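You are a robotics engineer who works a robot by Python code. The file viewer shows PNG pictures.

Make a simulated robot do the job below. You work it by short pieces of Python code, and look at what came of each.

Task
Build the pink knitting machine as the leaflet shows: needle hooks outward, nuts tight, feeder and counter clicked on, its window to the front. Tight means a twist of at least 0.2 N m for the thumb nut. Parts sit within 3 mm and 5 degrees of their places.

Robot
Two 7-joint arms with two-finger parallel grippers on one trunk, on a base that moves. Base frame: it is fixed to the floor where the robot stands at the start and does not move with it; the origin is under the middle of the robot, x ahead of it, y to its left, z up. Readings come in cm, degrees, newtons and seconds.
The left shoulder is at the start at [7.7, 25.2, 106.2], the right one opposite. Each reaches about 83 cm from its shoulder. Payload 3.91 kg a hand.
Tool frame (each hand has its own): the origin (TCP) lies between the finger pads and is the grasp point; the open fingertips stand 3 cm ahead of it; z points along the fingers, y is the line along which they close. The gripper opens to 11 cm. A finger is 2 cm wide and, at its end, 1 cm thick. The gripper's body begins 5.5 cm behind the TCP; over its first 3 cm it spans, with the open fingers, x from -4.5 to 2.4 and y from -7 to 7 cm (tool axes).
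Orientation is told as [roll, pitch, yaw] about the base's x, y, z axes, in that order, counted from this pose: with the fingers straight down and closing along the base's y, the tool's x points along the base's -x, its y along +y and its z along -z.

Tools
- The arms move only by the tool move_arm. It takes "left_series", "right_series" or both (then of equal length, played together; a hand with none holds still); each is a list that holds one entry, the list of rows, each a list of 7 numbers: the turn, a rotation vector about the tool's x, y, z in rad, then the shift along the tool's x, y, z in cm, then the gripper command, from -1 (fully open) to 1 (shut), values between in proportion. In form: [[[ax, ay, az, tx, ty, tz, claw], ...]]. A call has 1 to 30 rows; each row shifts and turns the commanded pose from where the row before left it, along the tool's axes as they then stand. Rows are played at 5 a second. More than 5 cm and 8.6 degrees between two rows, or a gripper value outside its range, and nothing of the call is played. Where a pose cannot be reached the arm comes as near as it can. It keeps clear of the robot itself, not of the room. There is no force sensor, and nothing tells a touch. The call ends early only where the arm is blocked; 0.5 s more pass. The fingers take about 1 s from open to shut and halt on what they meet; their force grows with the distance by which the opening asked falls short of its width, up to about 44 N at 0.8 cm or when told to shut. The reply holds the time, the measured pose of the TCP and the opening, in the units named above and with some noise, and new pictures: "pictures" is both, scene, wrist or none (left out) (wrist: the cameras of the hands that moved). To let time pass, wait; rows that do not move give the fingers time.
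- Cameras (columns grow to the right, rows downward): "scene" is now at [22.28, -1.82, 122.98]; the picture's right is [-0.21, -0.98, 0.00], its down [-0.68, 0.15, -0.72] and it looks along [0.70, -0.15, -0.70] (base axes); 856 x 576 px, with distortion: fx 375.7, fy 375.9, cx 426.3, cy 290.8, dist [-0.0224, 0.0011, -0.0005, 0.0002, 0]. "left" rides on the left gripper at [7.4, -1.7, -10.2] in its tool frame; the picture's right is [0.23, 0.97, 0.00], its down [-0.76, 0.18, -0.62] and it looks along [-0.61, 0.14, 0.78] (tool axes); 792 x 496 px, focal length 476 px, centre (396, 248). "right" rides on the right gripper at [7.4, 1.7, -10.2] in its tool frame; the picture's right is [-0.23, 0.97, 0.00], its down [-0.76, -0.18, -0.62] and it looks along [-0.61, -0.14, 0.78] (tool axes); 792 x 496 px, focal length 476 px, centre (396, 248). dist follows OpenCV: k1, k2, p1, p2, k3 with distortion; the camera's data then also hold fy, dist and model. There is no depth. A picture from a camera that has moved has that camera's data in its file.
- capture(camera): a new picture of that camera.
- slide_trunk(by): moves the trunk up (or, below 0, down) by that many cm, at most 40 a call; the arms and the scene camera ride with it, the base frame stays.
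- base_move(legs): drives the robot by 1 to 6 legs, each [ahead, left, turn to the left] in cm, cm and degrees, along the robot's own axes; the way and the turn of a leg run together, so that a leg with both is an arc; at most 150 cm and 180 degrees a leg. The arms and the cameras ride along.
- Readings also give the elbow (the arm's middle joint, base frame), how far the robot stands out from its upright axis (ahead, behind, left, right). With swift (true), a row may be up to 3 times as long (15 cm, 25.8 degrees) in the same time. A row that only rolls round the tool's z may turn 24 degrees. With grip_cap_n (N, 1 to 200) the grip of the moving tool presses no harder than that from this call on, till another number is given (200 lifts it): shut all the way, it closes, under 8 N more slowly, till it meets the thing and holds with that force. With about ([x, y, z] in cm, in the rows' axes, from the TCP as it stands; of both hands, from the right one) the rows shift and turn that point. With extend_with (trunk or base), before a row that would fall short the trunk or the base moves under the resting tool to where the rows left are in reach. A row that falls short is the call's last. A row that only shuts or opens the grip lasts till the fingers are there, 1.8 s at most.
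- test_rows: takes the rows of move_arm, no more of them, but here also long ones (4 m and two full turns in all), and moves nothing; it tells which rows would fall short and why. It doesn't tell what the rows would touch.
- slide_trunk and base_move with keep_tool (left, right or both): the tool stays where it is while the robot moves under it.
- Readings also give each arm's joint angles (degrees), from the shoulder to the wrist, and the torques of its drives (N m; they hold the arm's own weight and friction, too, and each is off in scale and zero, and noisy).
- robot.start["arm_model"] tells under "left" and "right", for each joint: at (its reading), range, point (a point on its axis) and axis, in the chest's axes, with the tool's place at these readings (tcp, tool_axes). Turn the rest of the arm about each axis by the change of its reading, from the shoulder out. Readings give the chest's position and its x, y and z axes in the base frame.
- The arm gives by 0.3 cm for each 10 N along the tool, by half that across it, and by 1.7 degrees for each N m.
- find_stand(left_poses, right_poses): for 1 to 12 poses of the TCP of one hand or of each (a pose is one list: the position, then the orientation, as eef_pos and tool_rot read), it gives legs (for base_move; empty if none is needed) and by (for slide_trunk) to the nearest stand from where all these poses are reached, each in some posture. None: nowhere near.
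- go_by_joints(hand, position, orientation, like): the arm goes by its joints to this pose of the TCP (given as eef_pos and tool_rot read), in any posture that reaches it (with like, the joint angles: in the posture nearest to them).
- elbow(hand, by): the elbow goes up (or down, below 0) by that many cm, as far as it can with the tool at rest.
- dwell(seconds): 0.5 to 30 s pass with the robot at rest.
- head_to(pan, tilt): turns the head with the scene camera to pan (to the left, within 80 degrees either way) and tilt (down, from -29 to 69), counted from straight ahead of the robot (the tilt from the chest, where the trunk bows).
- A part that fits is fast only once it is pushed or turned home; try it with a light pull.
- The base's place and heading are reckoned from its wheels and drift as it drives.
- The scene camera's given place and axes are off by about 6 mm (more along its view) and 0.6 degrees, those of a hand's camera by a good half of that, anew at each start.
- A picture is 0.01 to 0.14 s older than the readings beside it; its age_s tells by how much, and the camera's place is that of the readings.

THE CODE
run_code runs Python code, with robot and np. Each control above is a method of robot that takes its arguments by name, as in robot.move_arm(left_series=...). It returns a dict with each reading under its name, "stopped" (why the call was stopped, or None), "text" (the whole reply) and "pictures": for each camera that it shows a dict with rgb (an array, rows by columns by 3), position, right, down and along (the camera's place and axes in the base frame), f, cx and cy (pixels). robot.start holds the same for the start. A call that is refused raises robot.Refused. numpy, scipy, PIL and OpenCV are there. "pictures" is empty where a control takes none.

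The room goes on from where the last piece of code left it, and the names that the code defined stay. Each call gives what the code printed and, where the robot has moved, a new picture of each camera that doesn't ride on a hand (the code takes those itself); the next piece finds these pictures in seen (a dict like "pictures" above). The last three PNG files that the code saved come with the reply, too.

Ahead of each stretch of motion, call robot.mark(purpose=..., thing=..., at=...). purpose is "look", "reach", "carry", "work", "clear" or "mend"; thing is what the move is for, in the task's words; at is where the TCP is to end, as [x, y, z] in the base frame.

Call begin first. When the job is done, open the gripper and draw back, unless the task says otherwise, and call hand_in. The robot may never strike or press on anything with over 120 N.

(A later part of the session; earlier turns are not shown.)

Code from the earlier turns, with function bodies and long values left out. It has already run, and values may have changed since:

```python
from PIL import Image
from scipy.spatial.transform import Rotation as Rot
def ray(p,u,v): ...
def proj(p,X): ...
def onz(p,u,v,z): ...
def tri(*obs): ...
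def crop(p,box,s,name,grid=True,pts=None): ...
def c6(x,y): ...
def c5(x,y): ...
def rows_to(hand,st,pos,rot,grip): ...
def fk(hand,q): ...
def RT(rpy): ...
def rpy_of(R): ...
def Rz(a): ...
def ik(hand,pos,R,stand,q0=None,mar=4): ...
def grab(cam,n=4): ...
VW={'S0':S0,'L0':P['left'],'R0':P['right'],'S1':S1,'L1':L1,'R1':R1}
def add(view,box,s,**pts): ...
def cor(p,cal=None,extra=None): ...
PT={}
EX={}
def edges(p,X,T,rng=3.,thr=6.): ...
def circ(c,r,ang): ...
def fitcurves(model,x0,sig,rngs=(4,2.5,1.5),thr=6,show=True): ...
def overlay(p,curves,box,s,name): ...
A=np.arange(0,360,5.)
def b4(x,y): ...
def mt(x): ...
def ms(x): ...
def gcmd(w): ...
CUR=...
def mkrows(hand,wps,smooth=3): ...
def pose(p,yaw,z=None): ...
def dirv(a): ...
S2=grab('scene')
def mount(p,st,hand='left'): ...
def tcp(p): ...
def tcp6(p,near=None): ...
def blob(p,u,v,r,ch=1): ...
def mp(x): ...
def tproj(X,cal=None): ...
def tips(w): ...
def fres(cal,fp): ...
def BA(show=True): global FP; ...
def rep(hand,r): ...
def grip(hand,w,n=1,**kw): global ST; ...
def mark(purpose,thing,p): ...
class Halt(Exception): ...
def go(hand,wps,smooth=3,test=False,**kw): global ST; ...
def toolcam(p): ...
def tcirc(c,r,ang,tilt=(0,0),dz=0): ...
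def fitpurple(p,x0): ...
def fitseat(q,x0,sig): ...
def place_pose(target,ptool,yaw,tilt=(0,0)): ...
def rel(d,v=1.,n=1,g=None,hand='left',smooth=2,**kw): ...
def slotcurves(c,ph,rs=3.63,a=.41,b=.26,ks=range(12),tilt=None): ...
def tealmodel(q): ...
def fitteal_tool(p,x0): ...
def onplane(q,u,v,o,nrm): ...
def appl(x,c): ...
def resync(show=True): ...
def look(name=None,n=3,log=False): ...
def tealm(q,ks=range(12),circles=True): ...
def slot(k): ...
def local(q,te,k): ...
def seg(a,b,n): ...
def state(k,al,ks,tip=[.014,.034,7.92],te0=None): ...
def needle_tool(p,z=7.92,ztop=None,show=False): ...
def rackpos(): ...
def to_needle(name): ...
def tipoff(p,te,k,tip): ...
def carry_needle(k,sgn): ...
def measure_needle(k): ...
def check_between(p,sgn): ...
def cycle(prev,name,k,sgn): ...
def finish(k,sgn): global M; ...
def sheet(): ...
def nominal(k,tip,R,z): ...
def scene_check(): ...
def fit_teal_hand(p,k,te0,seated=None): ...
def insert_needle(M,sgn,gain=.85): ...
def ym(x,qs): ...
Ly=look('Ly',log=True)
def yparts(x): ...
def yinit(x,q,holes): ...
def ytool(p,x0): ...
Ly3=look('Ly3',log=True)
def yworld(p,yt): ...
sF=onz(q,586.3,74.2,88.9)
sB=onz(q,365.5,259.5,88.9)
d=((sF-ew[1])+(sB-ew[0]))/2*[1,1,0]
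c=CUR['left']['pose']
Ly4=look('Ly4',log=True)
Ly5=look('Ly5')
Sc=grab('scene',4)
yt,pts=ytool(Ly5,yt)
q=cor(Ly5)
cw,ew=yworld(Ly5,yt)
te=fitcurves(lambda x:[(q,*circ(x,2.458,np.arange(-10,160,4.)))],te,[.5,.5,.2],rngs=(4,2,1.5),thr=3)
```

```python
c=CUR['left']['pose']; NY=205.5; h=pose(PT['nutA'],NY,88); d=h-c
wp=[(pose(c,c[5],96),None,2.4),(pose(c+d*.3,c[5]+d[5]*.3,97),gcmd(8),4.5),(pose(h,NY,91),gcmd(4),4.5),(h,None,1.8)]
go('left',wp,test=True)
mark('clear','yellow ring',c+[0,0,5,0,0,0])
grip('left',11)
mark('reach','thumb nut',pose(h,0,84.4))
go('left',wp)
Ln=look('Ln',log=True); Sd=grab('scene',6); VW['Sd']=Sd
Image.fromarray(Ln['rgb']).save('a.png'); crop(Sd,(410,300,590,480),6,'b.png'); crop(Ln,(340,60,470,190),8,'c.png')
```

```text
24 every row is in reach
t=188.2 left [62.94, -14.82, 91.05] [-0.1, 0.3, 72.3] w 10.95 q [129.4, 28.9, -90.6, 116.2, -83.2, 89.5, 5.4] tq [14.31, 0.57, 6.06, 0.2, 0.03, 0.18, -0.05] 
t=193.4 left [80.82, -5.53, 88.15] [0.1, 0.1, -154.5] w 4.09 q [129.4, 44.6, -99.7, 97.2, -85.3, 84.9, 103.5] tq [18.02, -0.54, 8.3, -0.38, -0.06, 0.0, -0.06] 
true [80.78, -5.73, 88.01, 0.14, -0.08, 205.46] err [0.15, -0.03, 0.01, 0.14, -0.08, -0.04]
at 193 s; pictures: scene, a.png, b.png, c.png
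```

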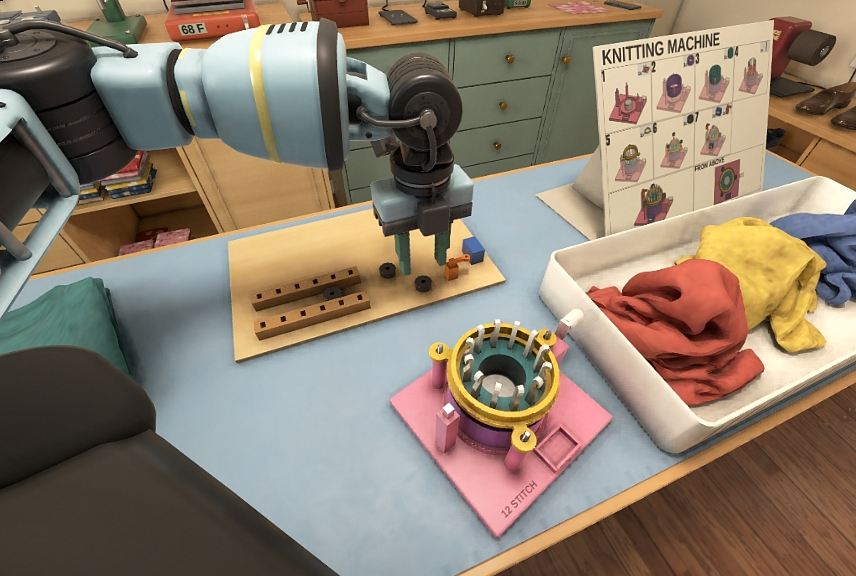

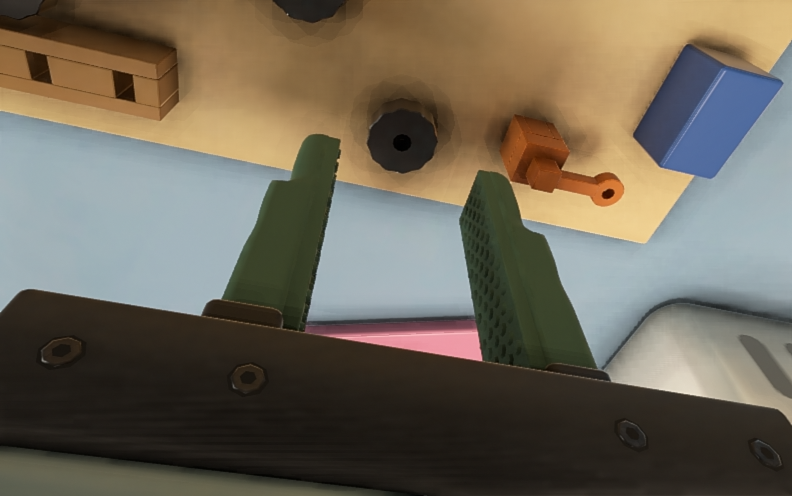

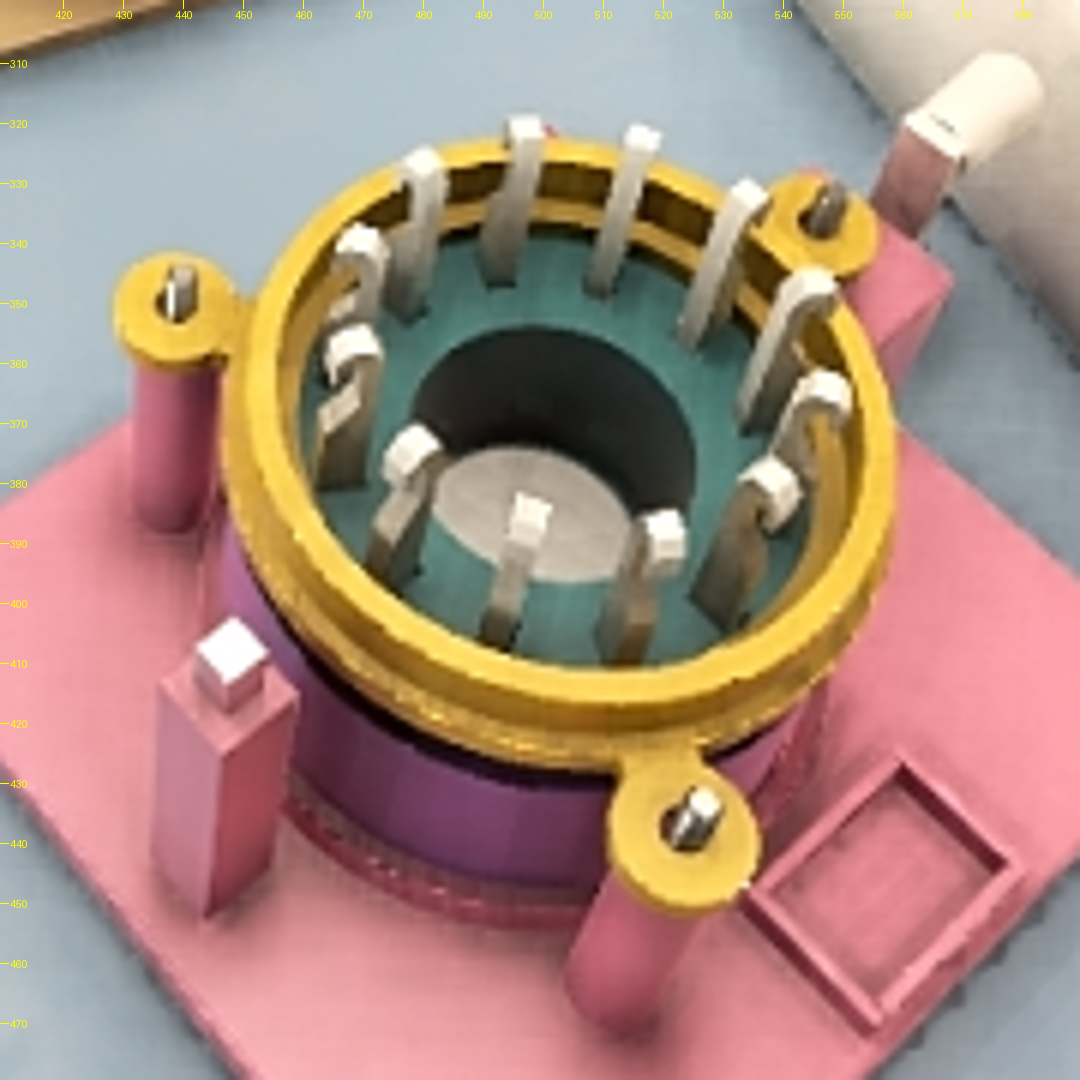

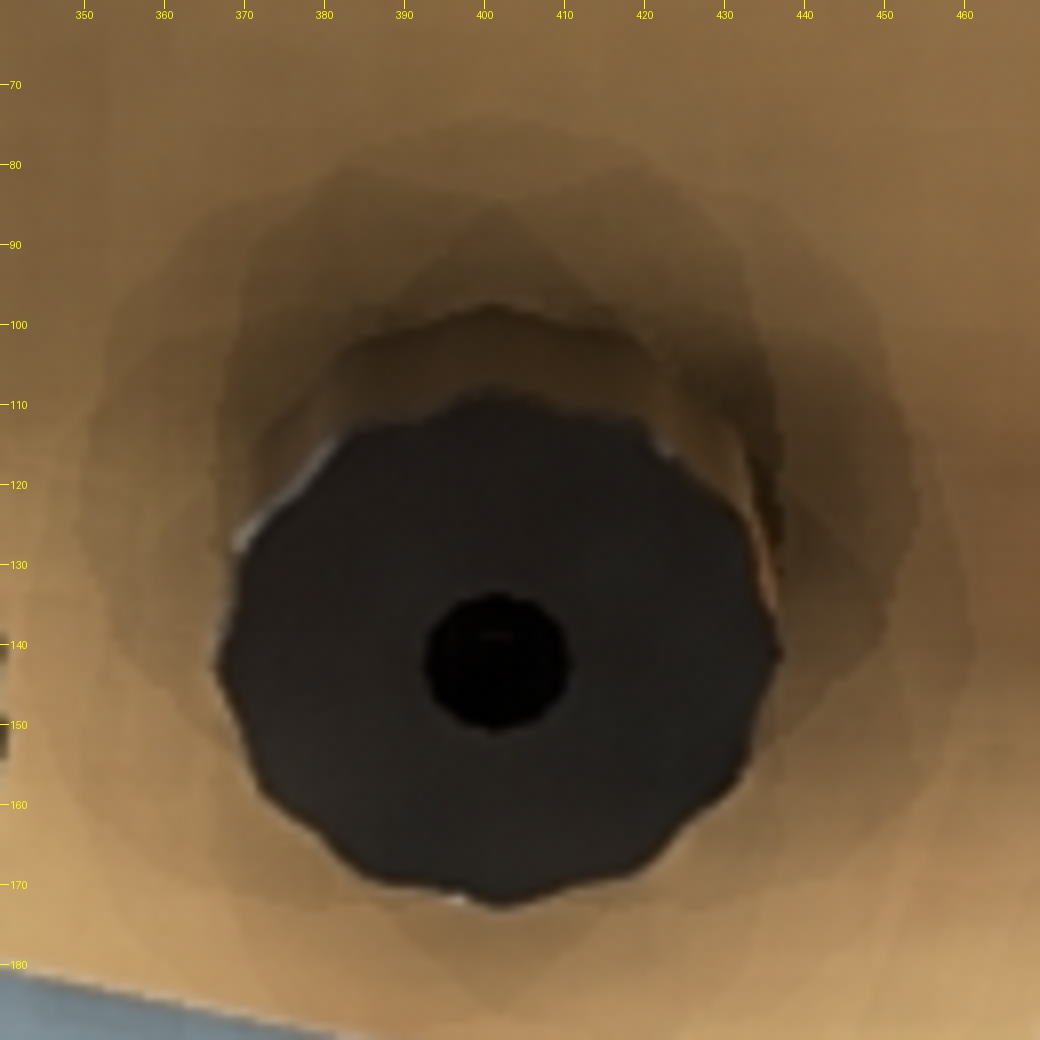

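```python
add('Ln',(0,0),1,nutA=(402.1,142.7))
b=blob(Ly,542,358,8); print(b); add('Ly',(0,0),1,nutB=(b[0]+.5,b[1]+.5),earL=(369.5,277.8),earR=(599.2,89.8))
add('Sd',(410,300),6,sq=(231,650),studF=(705,803),studB=(182,277),studR=(831,194))
add('Ly5',(130,0),2,studR=(130,44),studF=(1033,259),sq=(851,646))
add('Ly3',(0,0),1,studF=(586.8,74.7),studB=(366,260))
add('L19',(200,0),3,studB=(490,54),sq=(355,604))
add('L14',(0,0),1,sq=(629,91))
Q=BA(1)
for k in 'nutA nutB nutC studF studB studR sq'.split(): print(k,PT[k].round(2))
q=Q['Ln']; zt=PT['nutA'][2]
for uv in[(401.5,108.5),(402.3,172.8),(366.5,142.5),(437,141)]:
    d=onz(q,*uv,zt)-PT['nutA']; print(np.linalg.norm(d).round(3),np.degrees(np.arctan2(d[1],d[0])).round(1))
v=onz(q,401.5,108.5,zt); print('knurl bottom',onplane(q,401,97.8,v,dirv(205.5+13))-v)
crop(Ly,(500,305,590,385),10,'a.png'); crop(Ln,(200,120,360,340),5,'b.png'); crop(S2,(215,130,320,220),10,'c.png')
```

```text
(np.float64(541.9667371659297), np.float64(358.2113055181696))
scene [0.21 0.27 0.18] [-0.14  0.08  1.94] sd [0.11 0.11 0.09] [0.1  0.13 0.12]
left [-0.08 -0.24 -0.42] [-0.14 -0.19  0.18] sd [0.1  0.08 0.07] [0.02 0.08 0.11]
right [ 0.14  0.17 -0.23] [ 0.21 -0.3  -0.22] sd [0.17 0.18 0.16] [0.17 0.18 0.15]
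odo [-0.05  0.02  0.29] finger [0.99 0.08 2.89] [ 0.2  0.2 -0.1  0.2  0.   0.2 -0.2  0.2 -0.1 -0.3  0.1 -0.1  0.2 -0.5]
L0 rms 0.34 [-0.   -0.02 -0.01] [ 0.03 -0.01  0.04] []
L1 rms 0.22 [ 0.01 -0.01  0.02] [0.07 0.06 0.01] []
L11 rms 0.11 [-0.01 -0.   -0.01] [-0.03 -0.03  0.02] []
L14 rms 0.06 [-0.01 -0.   -0.  ] [ 0.03 -0.07 -0.04] []
L16 rms 0.09 [-0.01 -0.01  0.03] [ 0.03 -0.03  0.  ] []
L19 rms 0.05 [0.   0.01 0.  ] [-0.04  0.    0.02] []
L2 rms 0.01 [0. 0. 0.] [ 0.    0.   -0.01] []
L4 rms 0.04 [-0.  0. -0.] [-0.01 -0.02  0.  ] []
L8 rms 0.06 [-0.01  0.01 -0.  ] [ 0.02  0.   -0.04] []
Ln rms 0.06 [ 0.01  0.   -0.  ] [-0.02  0.07 -0.01] []
Ly rms 0.02 [-0.   -0.01 -0.  ] [ 0.03  0.   -0.02] []
Ly3 rms 0.08 [-0.    0.02  0.  ] [-0.12 -0.02  0.04] []
Ly5 rms 0.13 [ 0.01  0.01 -0.02] [-0.    0.02 -0.03] []
R0 rms 0.3 [-0.   -0.    0.01] [0.   0.   0.01] []
R1 rms 0.5 [0.01 0.01 0.  ] [-0.01  0.01 -0.01] []
S0 rms 0.32 [ 0.01 -0.    0.01] [-0.03  0.01  0.01] []
S1 rms 0.28 [ 0.   -0.   -0.01] [ 0.01 -0.   -0.01] []
S8 rms 0.17 [-0.01  0.01 -0.01] [-0.    0.01 -0.01] []
Sa rms 0.22 [0.   0.   0.01] [ 0.02  0.01 -0.01] []
Sd rms 0.18 [-0.01 -0.01 -0.  ] [ 0.   -0.01  0.  ] []
nutA [80.66 -5.7  82.2 ]
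nutB [83.01 -0.14 82.19]
nutC [77.49  7.   82.12]
studF [ 56.29 -16.59  89.06]
studB [64.99 -8.67 88.96]
studR [ 67.51 -20.12  89.01]
sq [57.94 -9.66 89.57]
1.257 39.2
1.254 -139.5
1.261 129.5
1.274 -49.0
knurl bottom [-0.0093563   0.01176249 -0.9678997 ]
at 193 s; pictures: a.png, b.png, c.png
```

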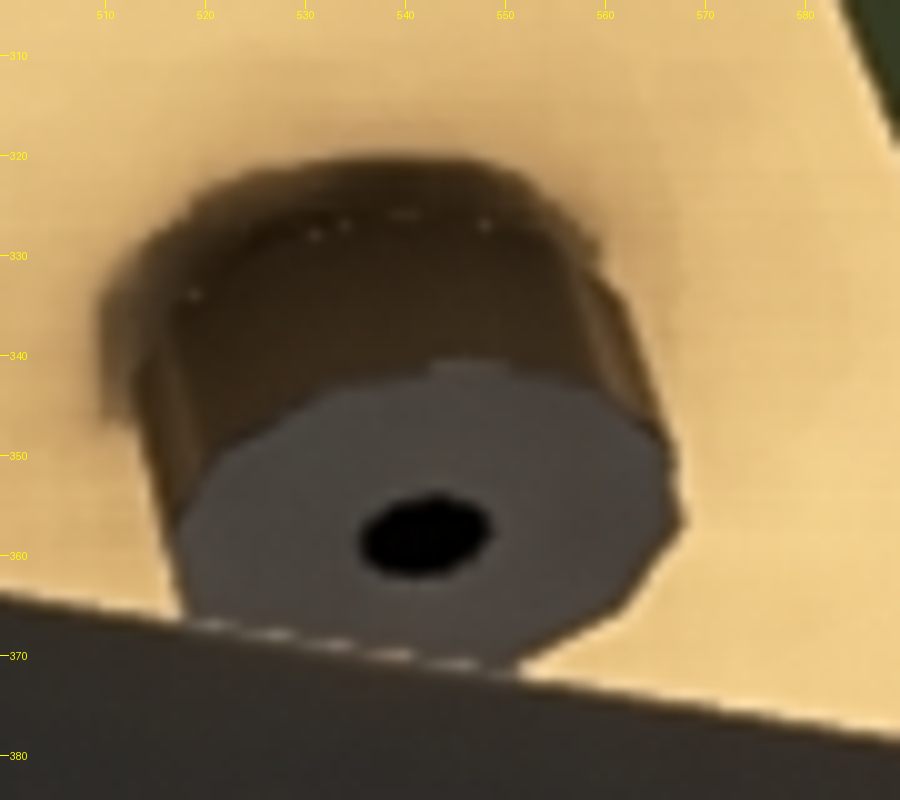

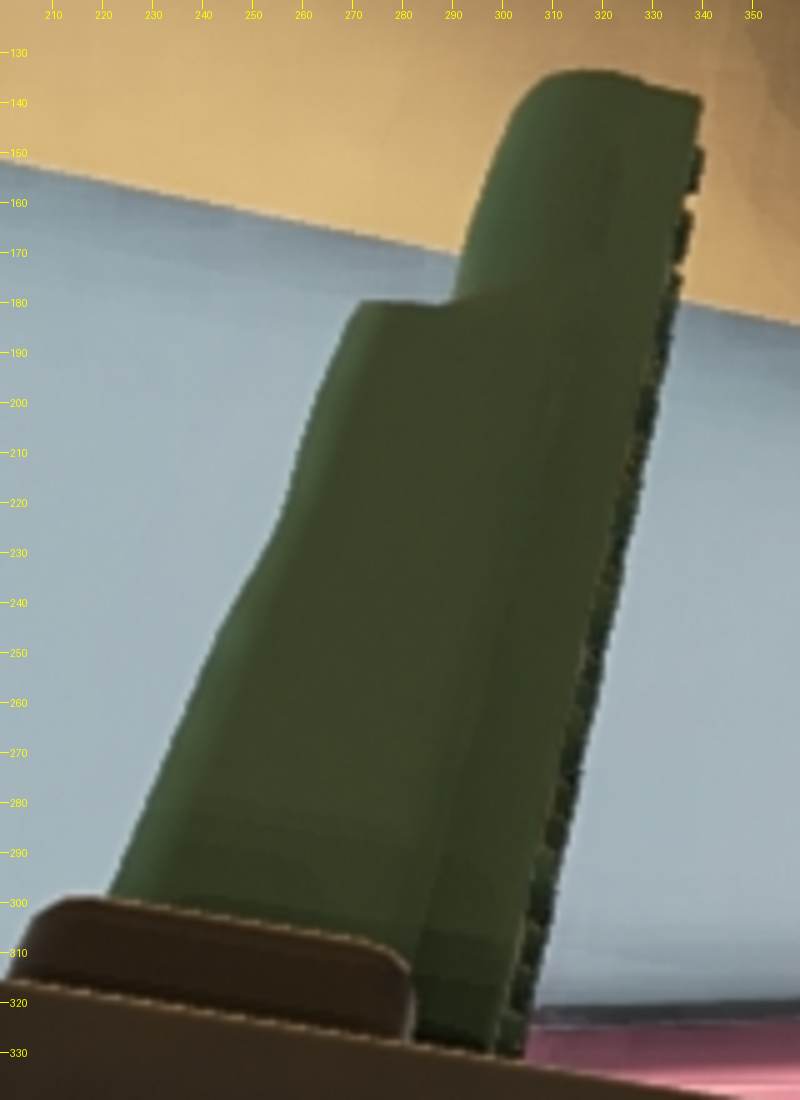

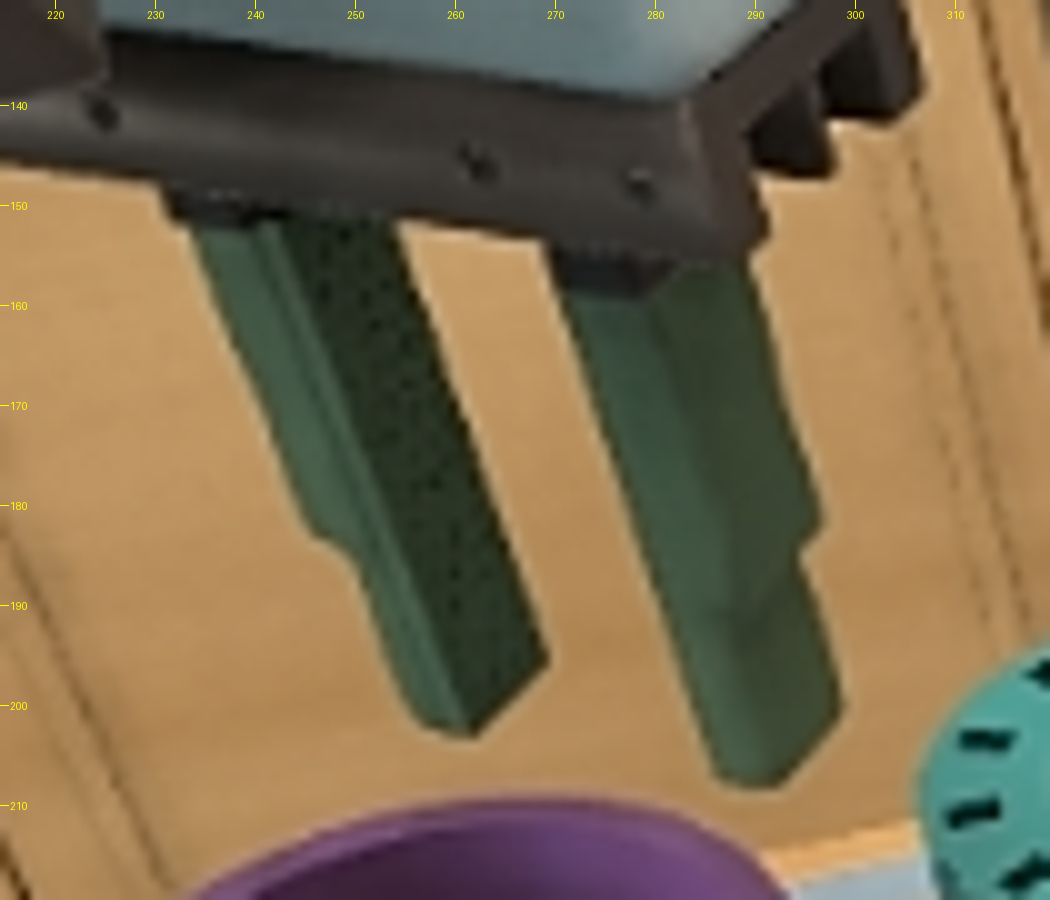

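```python
q=toolcam(Ln)
for uv in[(339.5,139),(318,133.5),(304,139),(297,153),(290,179),(272,180),(264,197),(256,222),(244,245),(221,299)]:
    X=onplane(q,*uv,np.array([.95,0,0]),np.array([1.,0,0])); print(uv,round(-X[1]-4.09/2,2),round(2.89-X[2],2))
q=cor(Sd)
w=fitcurves(lambda x:[(q,*circ(x[:3],5.271,np.arange(0,360,3.))),(q,*circ(x[:3],4.793,np.arange(0,360,3.)))],[62.9,-15.1,89.2],[1,1,1],rngs=(2,1.5))
print(tcp6(Ly5,72), 'wall top from hand', yworld(Ly5,yt)[0][2]+1.189+EX['Ly5'][5])
```

```text
(339.5, 139) 0.1 -0.01
(318, 133.5) 0.74 -0.06
(304, 139) 1.07 0.46
(297, 153) 1.11 1.32
(290, 179) 1.06 2.66
(272, 180) 1.45 2.87
(264, 197) 1.47 3.63
(256, 222) 1.43 4.6
(244, 245) 1.48 5.4
(221, 299) 1.48 6.93
[ 62.89  -15.041  89.288] n [118, 118] med 0.14
[ 62.92267821 -14.98091129  91.15812625  -0.11866369   0.22085897
  72.20542897] wall top from hand 89.2965560169447
at 193 s; pictures: none, as the robot has not moved
```

```python
t,R=tcp(Ln); nc=onz(cor(Ln),401.6,142.2,82.2); e=t-Ln['cmd'][:3]; print(nc,e)
gp=pose(nc-.5*e*[1,1,0],204.5,82.2-.6+2.89)
go('left',[(gp,gcmd(3.4),1.1)],smooth=2)
p=look(log=True)
def nutcurves(c,ph):
    Xs=[];Ts=[]
    for j in range(12):
        a=np.array(c)+1.262*dirv(ph+30*j); m=np.array(c)+1.2*dirv(ph+30*j+15); b=np.array(c)+1.262*dirv(ph+30*j+30)
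        for u,v in((a,m),(m,b)):
            for w in(.3,.7): Xs.append(u+(v-u)*w); Ts.append((v-u)/np.linalg.norm(v-u))
    return np.array(Xs),np.array(Ts)
def nut_tool(p,x0,sig=[.3,.3,.3,10],rngs=(5,3,1.5)):
    q=toolcam(p); x=np.array(x0,float)
    m=lambda x:[(q,*nutcurves(x[:3],x[3])),(q,*circ(x[:3],.325,np.arange(0,360,15.)))]
    x=fitcurves(m,x,sig,rngs=rngs,thr=2.5); return x,np.vstack([proj(q,a[1]) for a in m(x)])
nt,pts=nut_tool(p,[0,0,2.29,15])
assert np.abs(nt[:2]).max()<.3
r=grip('left',0,grip_cap_n=25)
Ln2=look(); nt,pts=nut_tool(Ln2,nt)
crop(Ln2,(320,100,500,260),6,'a.png',pts=pts)
```

```text
[80.67738749 -5.77777552 82.2       ] [ 0.15347957 -0.02863717  0.01416353]
t=195.0 left [80.61, -5.71, 84.56] [0.0, 0.0, -155.6] w 3.55 q [125.8, 44.2, -100.8, 97.1, -88.2, 81.6, 103.0] tq [18.19, -0.66, 8.21, 0.03, -0.02, -0.01, 0.0] 
true [80.57, -5.78, 84.47, -0.12, -0.11, 204.4] err [-0.03, -0.02, -0.02, -0.12, -0.11, -0.1]
[ 0.245 -0.104  2.027 14.304] n [47, 24] med 0.22
t=196.0 left [80.6, -5.71, 84.56] [0.0, 0.0, -155.7] w 2.46 q [125.8, 44.1, -100.8, 97.1, -88.2, 81.6, 103.0] tq [18.22, -0.36, 8.23, -0.01, -0.04, 0.02, -0.02] 
true [80.57, -5.79, 84.47, -0.12, -0.11, 204.4] err [-0.03, -0.03, -0.02, -0.12, -0.11, -0.1]
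[ 0.243 -0.048  2.032 14.732] n [46, 24] med 0.32
at 196 s; pictures: scene, a.png
```

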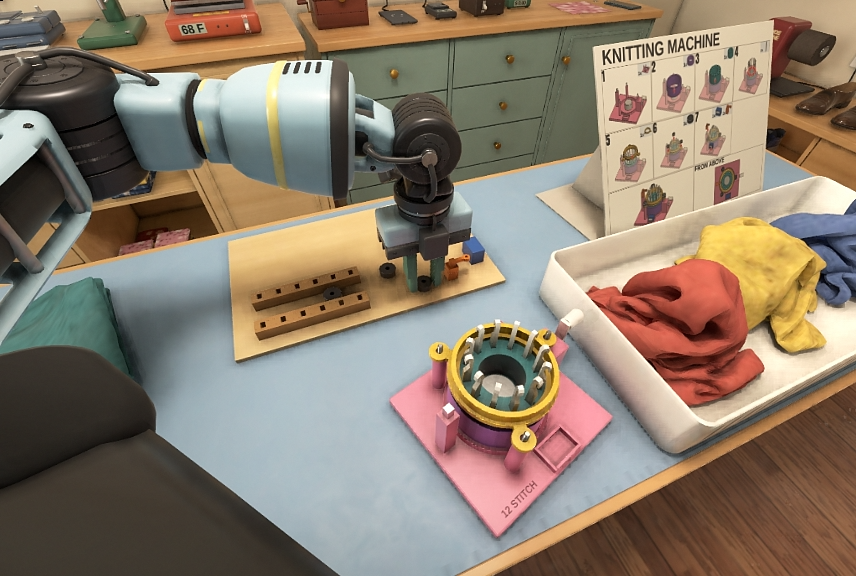

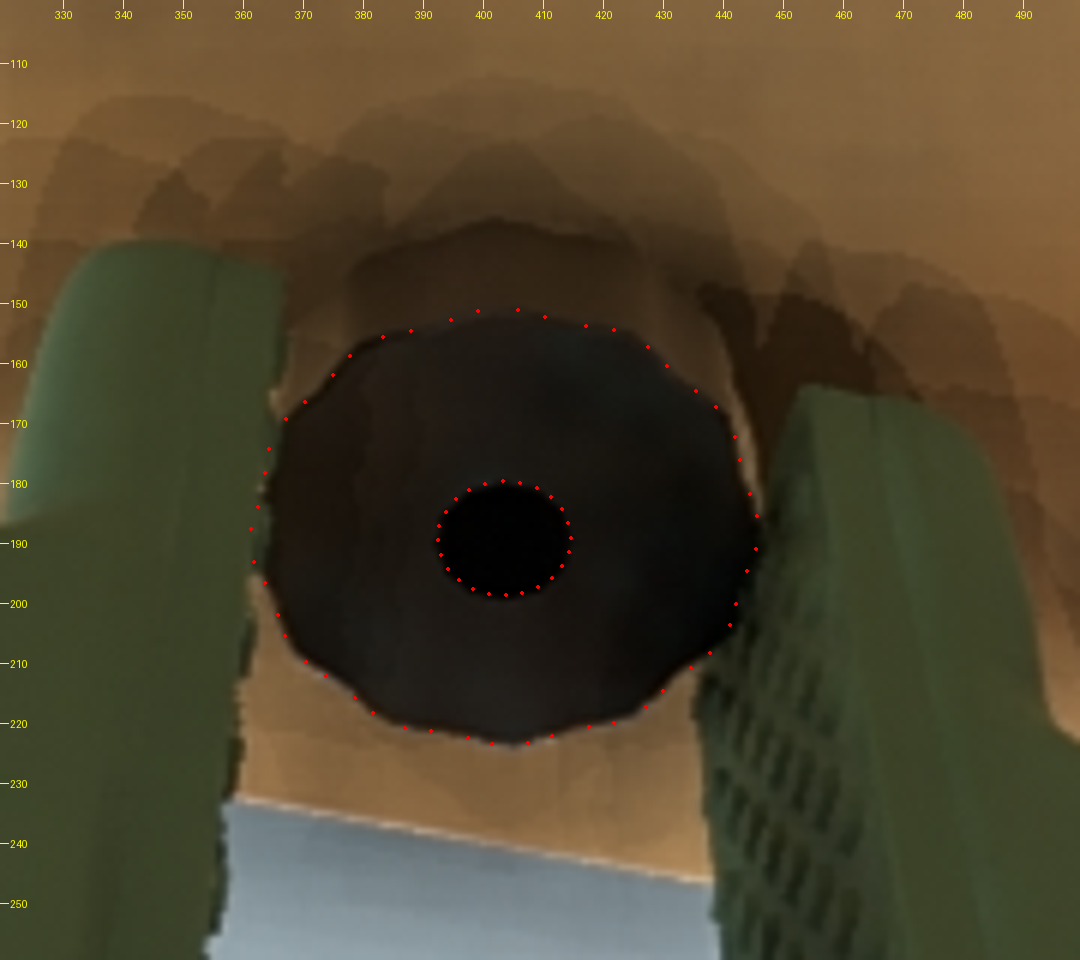

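```python
def nut_xy(p,z=2.3):
    x,pts=nut_tool(p,[.1,0,z,15],[.4,.3,.3,10]); q=toolcam(p); uv=proj(q,x[:3])[0]
    o,d=ray(q,*uv); X=o+d*(z-o[2])/d[2]; print('nut in tool',X.round(3)); return X
NT_=nut_xy(Ln2)
def carry_nut(name,yaw):
    c=CUR['left']['pose']; s=PT[name]; h=pose(s,yaw,89.03+2.9+1.4+2.3); d=h-c
    mark('carry','thumb nut',pose(h,0,92.6))
    go('left',[(pose(c,c[5],88.5),None,2.2),(pose(c+d*.45,c[5]+d[5]*.45,96.8),None,4.5),(pose(h,yaw,96.8),None,4),(h,None,1.2)])
    p=look(log=True); crop(p,(330,40,480,240),6,'a.png',pts=proj(cor(p),circ([s[0],s[1],89.03],.19,A[::6])[0])); return p
Lh=carry_nut('studB',228)
NT_=nut_xy(Lh)
Rw=[0,0,np.radians(20)]
for rows in([[*Rw,0,0,.02,1]],[[*Rw,0.02,0.02,.02,1]],[[*Rw,0,0,0,1]]*16):
    try: print(robot.test_rows(left_series=[rows])['text'])
    except robot.Refused as e: print('refused',e)
```

```text
[ 0.24  -0.047  2.037 14.791] n [46, 24] med 0.32
nut in tool [ 0.083 -0.007  2.3  ]
t=198.6 left [64.99, -8.47, 95.63] [0.1, 0.0, -132.0] w 2.46 q [138.0, 40.4, -94.5, 121.9, -76.2, 88.7, 154.9] tq [15.07, -0.32, 7.59, -1.41, -0.05, 0.02, -0.06] 
true [65.03, -8.64, 95.5, 0.09, 0.05, 228.1] err [0.03, 0.03, -0.13, 0.09, 0.05, 0.1]
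[ 0.135 -0.02   2.176 14.716] n [46, 23] med 0.3
nut in tool [ 6.1e-02 -1.0e-03  2.3e+00]
every row is in reach
every row is in reach
every row is in reach
at 199 s; pictures: scene, a.png
```

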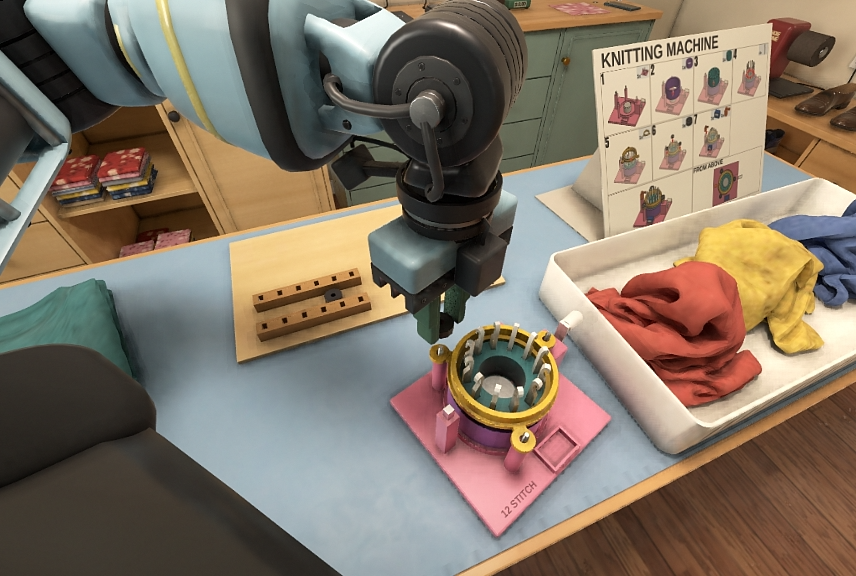

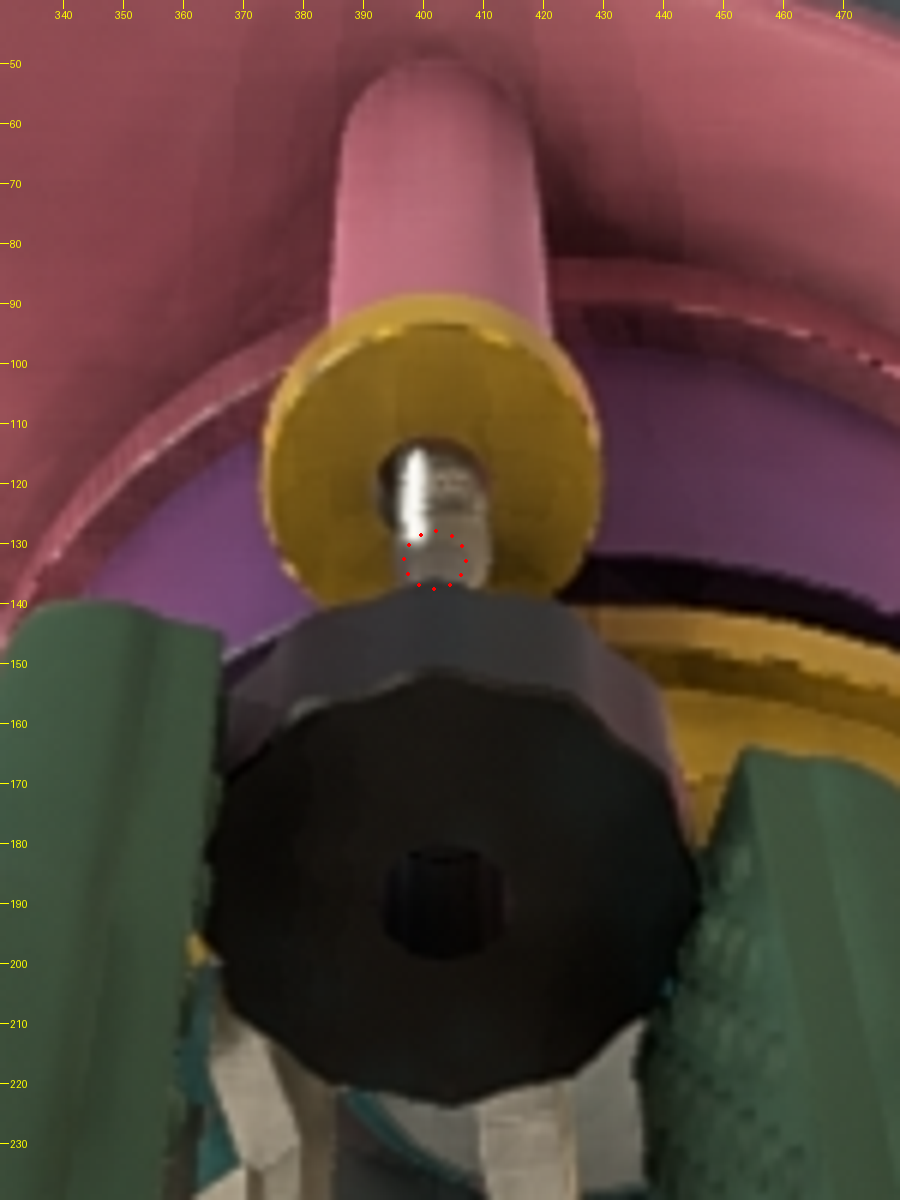

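```python
def stud_in(p,name):
    q=cor(p); s=PT[name]; ya=tcp6(p)[5]+180; e=tcp(p)[0]-p['cmd'][:3]
    x=fitcurves(lambda x:[(q,*circ(x,1.07,ya+np.arange(-110,111,6.))),(q,*circ(x,.366,ya+np.arange(-70,71,10.)))],[s[0],s[1],88.08+e[2]*.5],[.4,.4,.05],rngs=(4,2,1.5),thr=3)
    return x
x=stud_in(Lh,'studB'); q=cor(Lh)
im=np.clip((Lh['rgb']/255.)**.7*300,0,255).astype(np.uint8)
crop(im,(380,100,425,145),20,'a.png',pts=np.vstack([proj(q,circ([x[0],x[1],x[2]+.93],.19,A[::6])[0]),proj(q,circ(x,.366,A[::4])[0])]))
t,R=tcp(Lh); print('nut axis',t+R@(NT_+[0,0,1.4]), 'at stud level', t+R@(NT_+[0,0,4.2]))
```

```text
[65.002 -8.673 88.031] n [33, 8] med 0.17
nut axis [65.07182925 -8.59423657 91.79655743] at stud level [65.07663961 -8.59539422 88.9965618 ]
at 199 s; pictures: a.png
```

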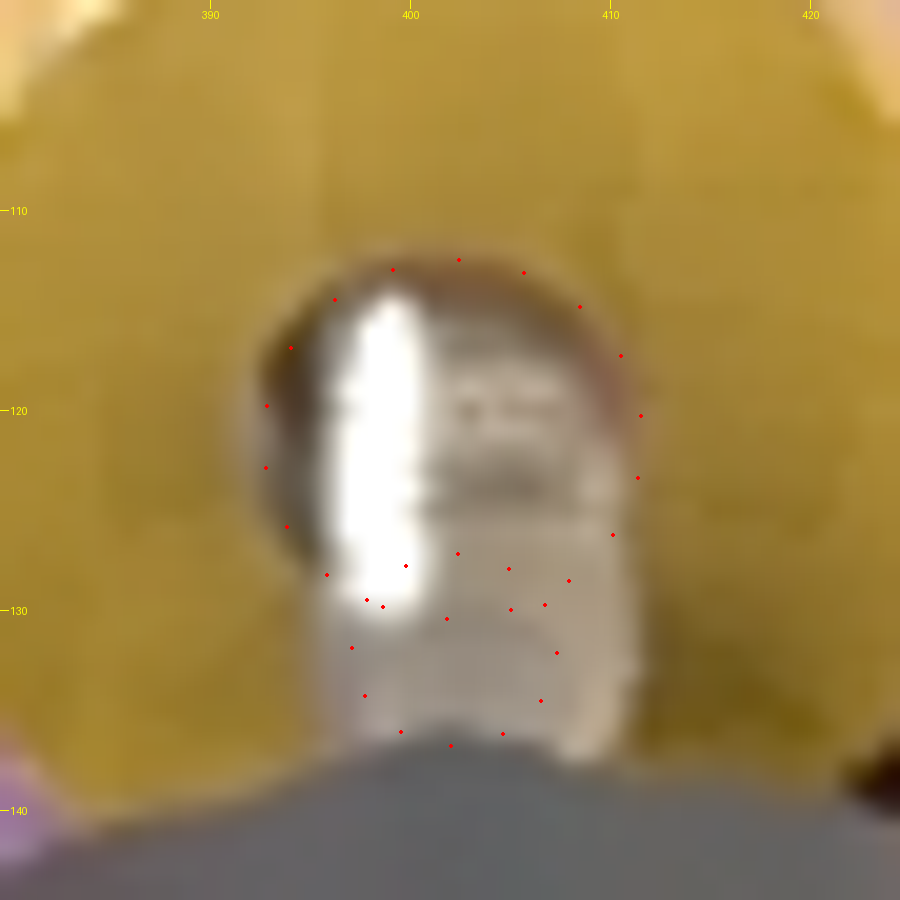

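```python
c=CUR['left']['pose']; d=np.array([-.08,-.15,0])
go('left',[(c+np.r_[d+[0,0,-2.2],0,0,0],None,1.1),(c+np.r_[d+[0,0,-3.05],0,0,0],None,.3)],smooth=2)
Lh2=look(); NT2=nut_xy(Lh2); Se=grab('scene',4)
def wall_in(p,x0=[62.9,-15.08,89.29]):
    q=cor(p); return fitcurves(lambda x:[(q,*circ(x,5.271,np.arange(0,360,2.))),(q,*circ(x,4.793,np.arange(0,360,2.)))],x0,[.3,.3,.3],rngs=(4,2,1.5),thr=8)
crop(Lh2,(250,40,560,300),4,'a.png'); crop(Se,(400,300,490,400),10,'b.png')
```

```text
t=200.2 left [64.89, -8.61, 92.56] [0.2, 0.0, -132.0] w 2.46 q [134.8, 40.1, -96.4, 122.8, -80.5, 86.4, 155.8] tq [15.37, -0.44, 7.5, -0.67, -0.08, -0.02, -0.01] 
true [65.06, -8.7, 92.57, 0.07, 0.01, 227.9] err [0.14, 0.12, -0.01, 0.07, 0.01, -0.1]
[ 0.24  -0.04   2.03  13.731] n [47, 17] med 0.37
nut in tool [7.9e-02 1.0e-03 2.3e+00]
at 200 s; pictures: scene, a.png, b.png
```

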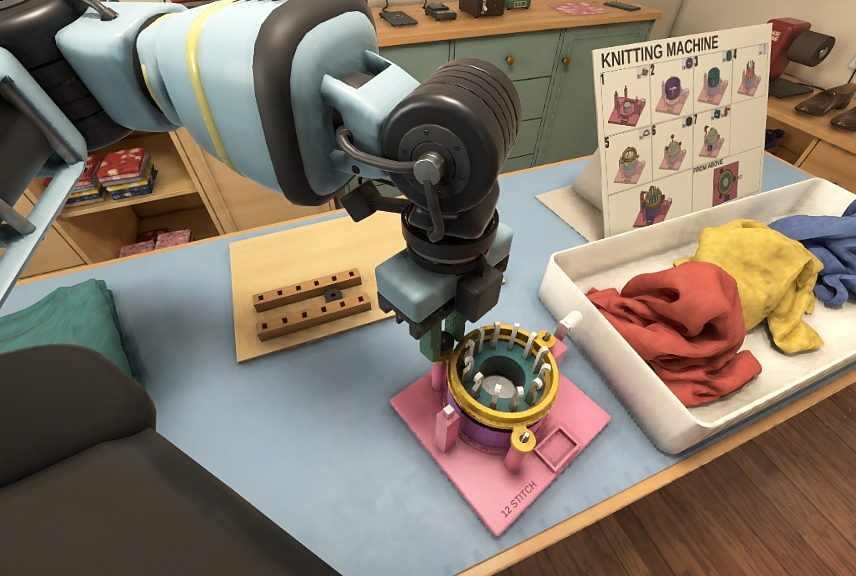

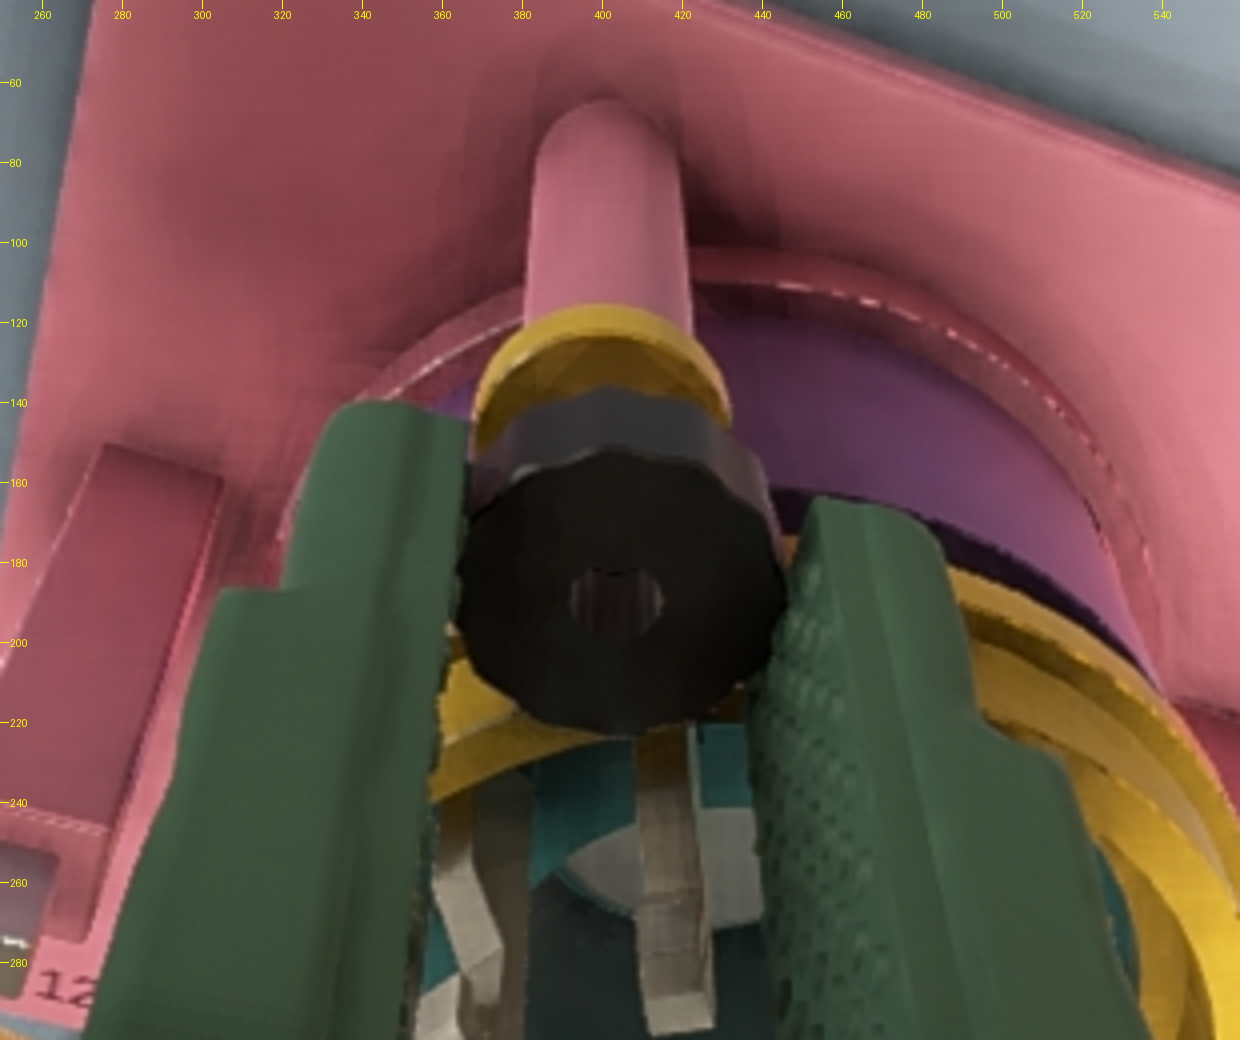

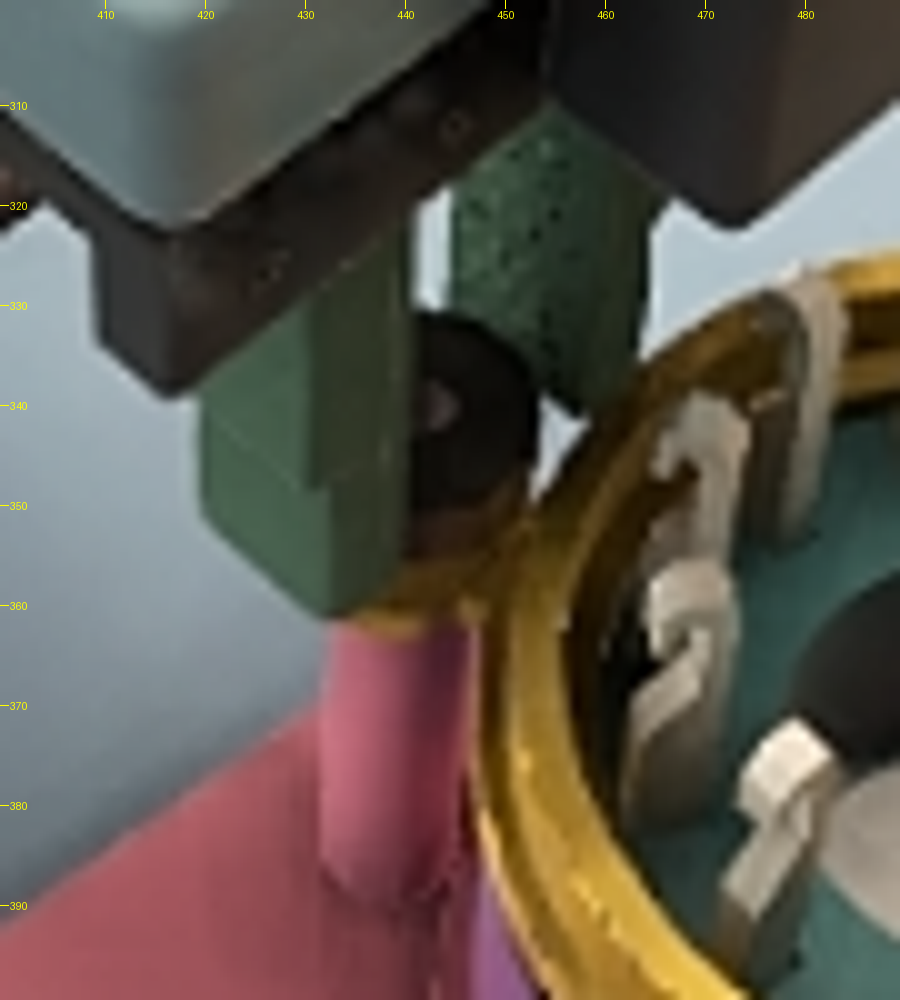

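```python
rel([0,0,-.3],v=.15,smooth=1)
Lh2=look(); NT2=nut_xy(Lh2)
def ear_in(p,name):
    q=cor(p); s=PT[name]; ya=tcp6(p)[5]+180
    return fitcurves(lambda x:[(q,*circ(x,1.07,ya+np.arange(-60,61,5.)))],[s[0],s[1],88.08],[.3,.3,.02],rngs=(4,2,1.5),thr=3)
crop(Lh2,(250,40,560,300),4,'a.png')
```

```text
t=201.0 left [64.75, -8.61, 92.37] [0.2, -0.1, -132.1] w 2.48 q [134.5, 40.2, -96.6, 123.1, -81.0, 86.1, 156.0] tq [15.06, -1.53, 7.66, -0.83, 0.19, -0.12, 0.01] 
true [64.96, -8.67, 92.26, 0.22, -0.0, 228.13] err [0.05, 0.15, -0.02, 0.22, -0.0, 0.13]
[ 0.217 -0.028  2.108 12.524] n [44, 18] med 0.35
nut in tool [1.03e-01 1.00e-03 2.30e+00]
at 201 s; pictures: scene, a.png
```

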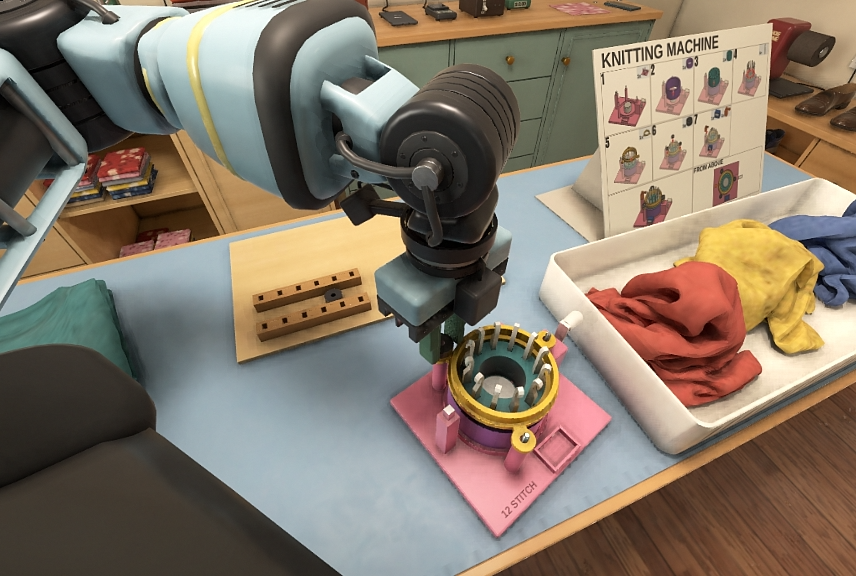

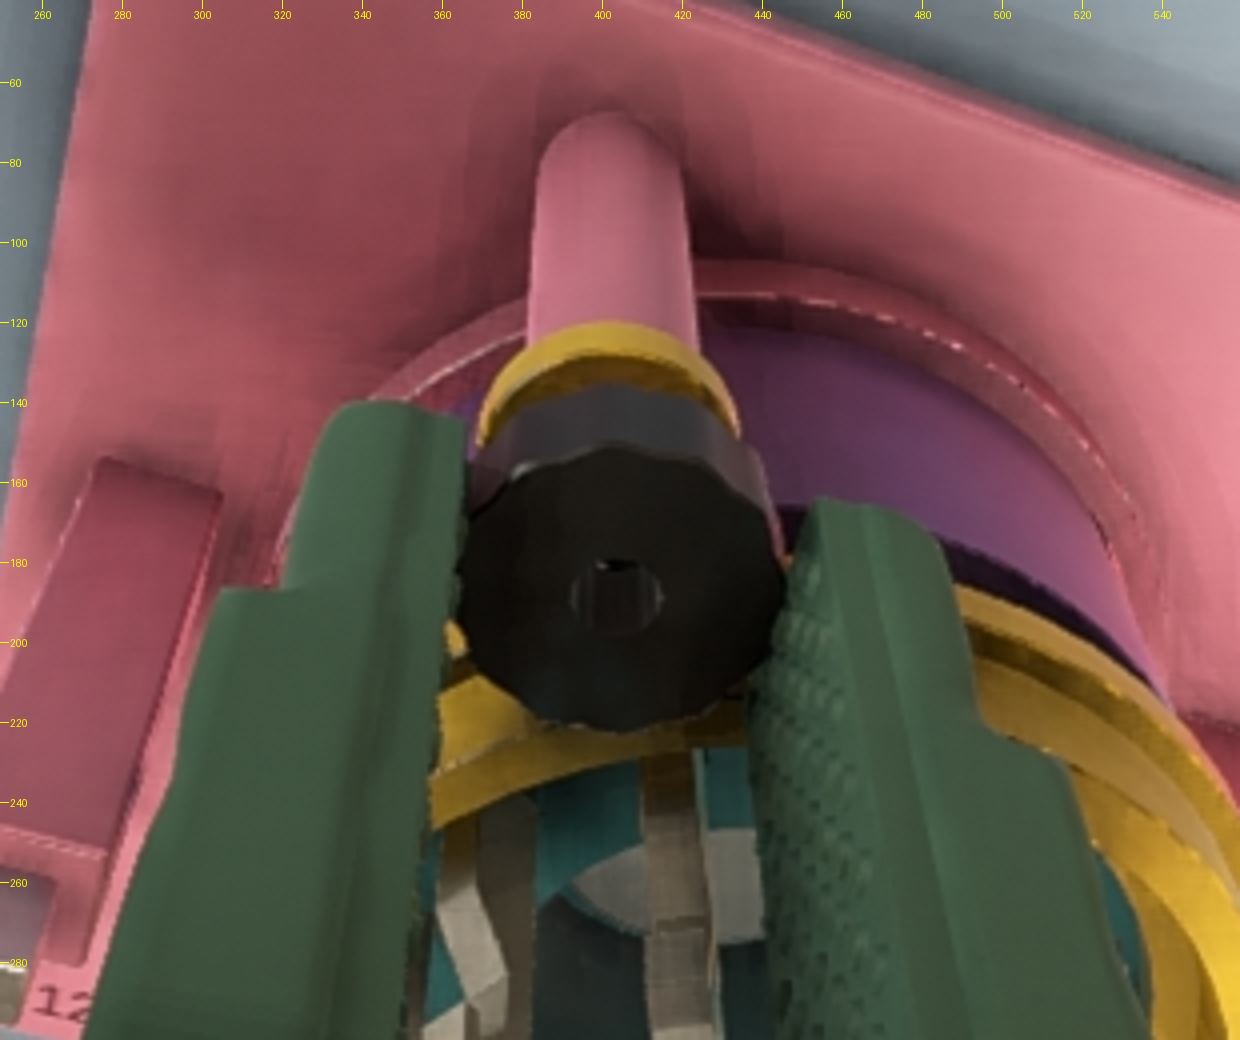

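```python
mark('work','thumb nut',CUR['left']['pose']+[0,0,.25,0,0,0])
grip('left',2.85)
p0=look(); x0=nut_xy(p0)
rel([.03,.1,.27],v=.3,smooth=1)
p1=look(); x1=nut_xy(p1); Se=grab('scene',4)
a=np.hstack([p['rgb'][90:250,330:480] for p in(Lh2,p0,p1)]); Image.fromarray(a).resize((1350,480),Image.BICUBIC).save('a.png'); crop(Se,(400,300,490,400),10,'b.png')
```

```text
t=202.0 left [64.71, -8.65, 92.39] [0.2, 0.0, -132.1] w 2.98 q [134.5, 40.2, -96.6, 123.1, -81.0, 86.1, 156.1] tq [15.26, -0.66, 7.44, -0.94, -0.01, 0.04, -0.03] 
true [64.92, -8.7, 92.28, 0.2, 0.04, 228.09] err [0.0, 0.12, 0.0, 0.2, 0.04, 0.09]
[ 0.27  -0.045  2.083 13.649] n [47, 17] med 0.35
nut in tool [ 0.142 -0.012  2.3  ]
t=202.8 left [64.77, -8.59, 92.74] [0.2, 0.0, -132.1] w 2.88 q [134.8, 40.3, -96.3, 123.1, -80.6, 86.4, 156.0] tq [15.24, -1.09, 7.38, -1.06, -0.04, 0.0, 0.0] 
true [64.79, -8.71, 92.55, 0.18, -0.0, 228.01] err [-0.15, 0.01, -0.0, 0.18, -0.0, 0.01]
[ 0.23  -0.     2.397 14.099] n [47, 20] med 0.28
nut in tool [ 0.286 -0.015  2.3  ]
at 203 s; pictures: scene, a.png, b.png
```

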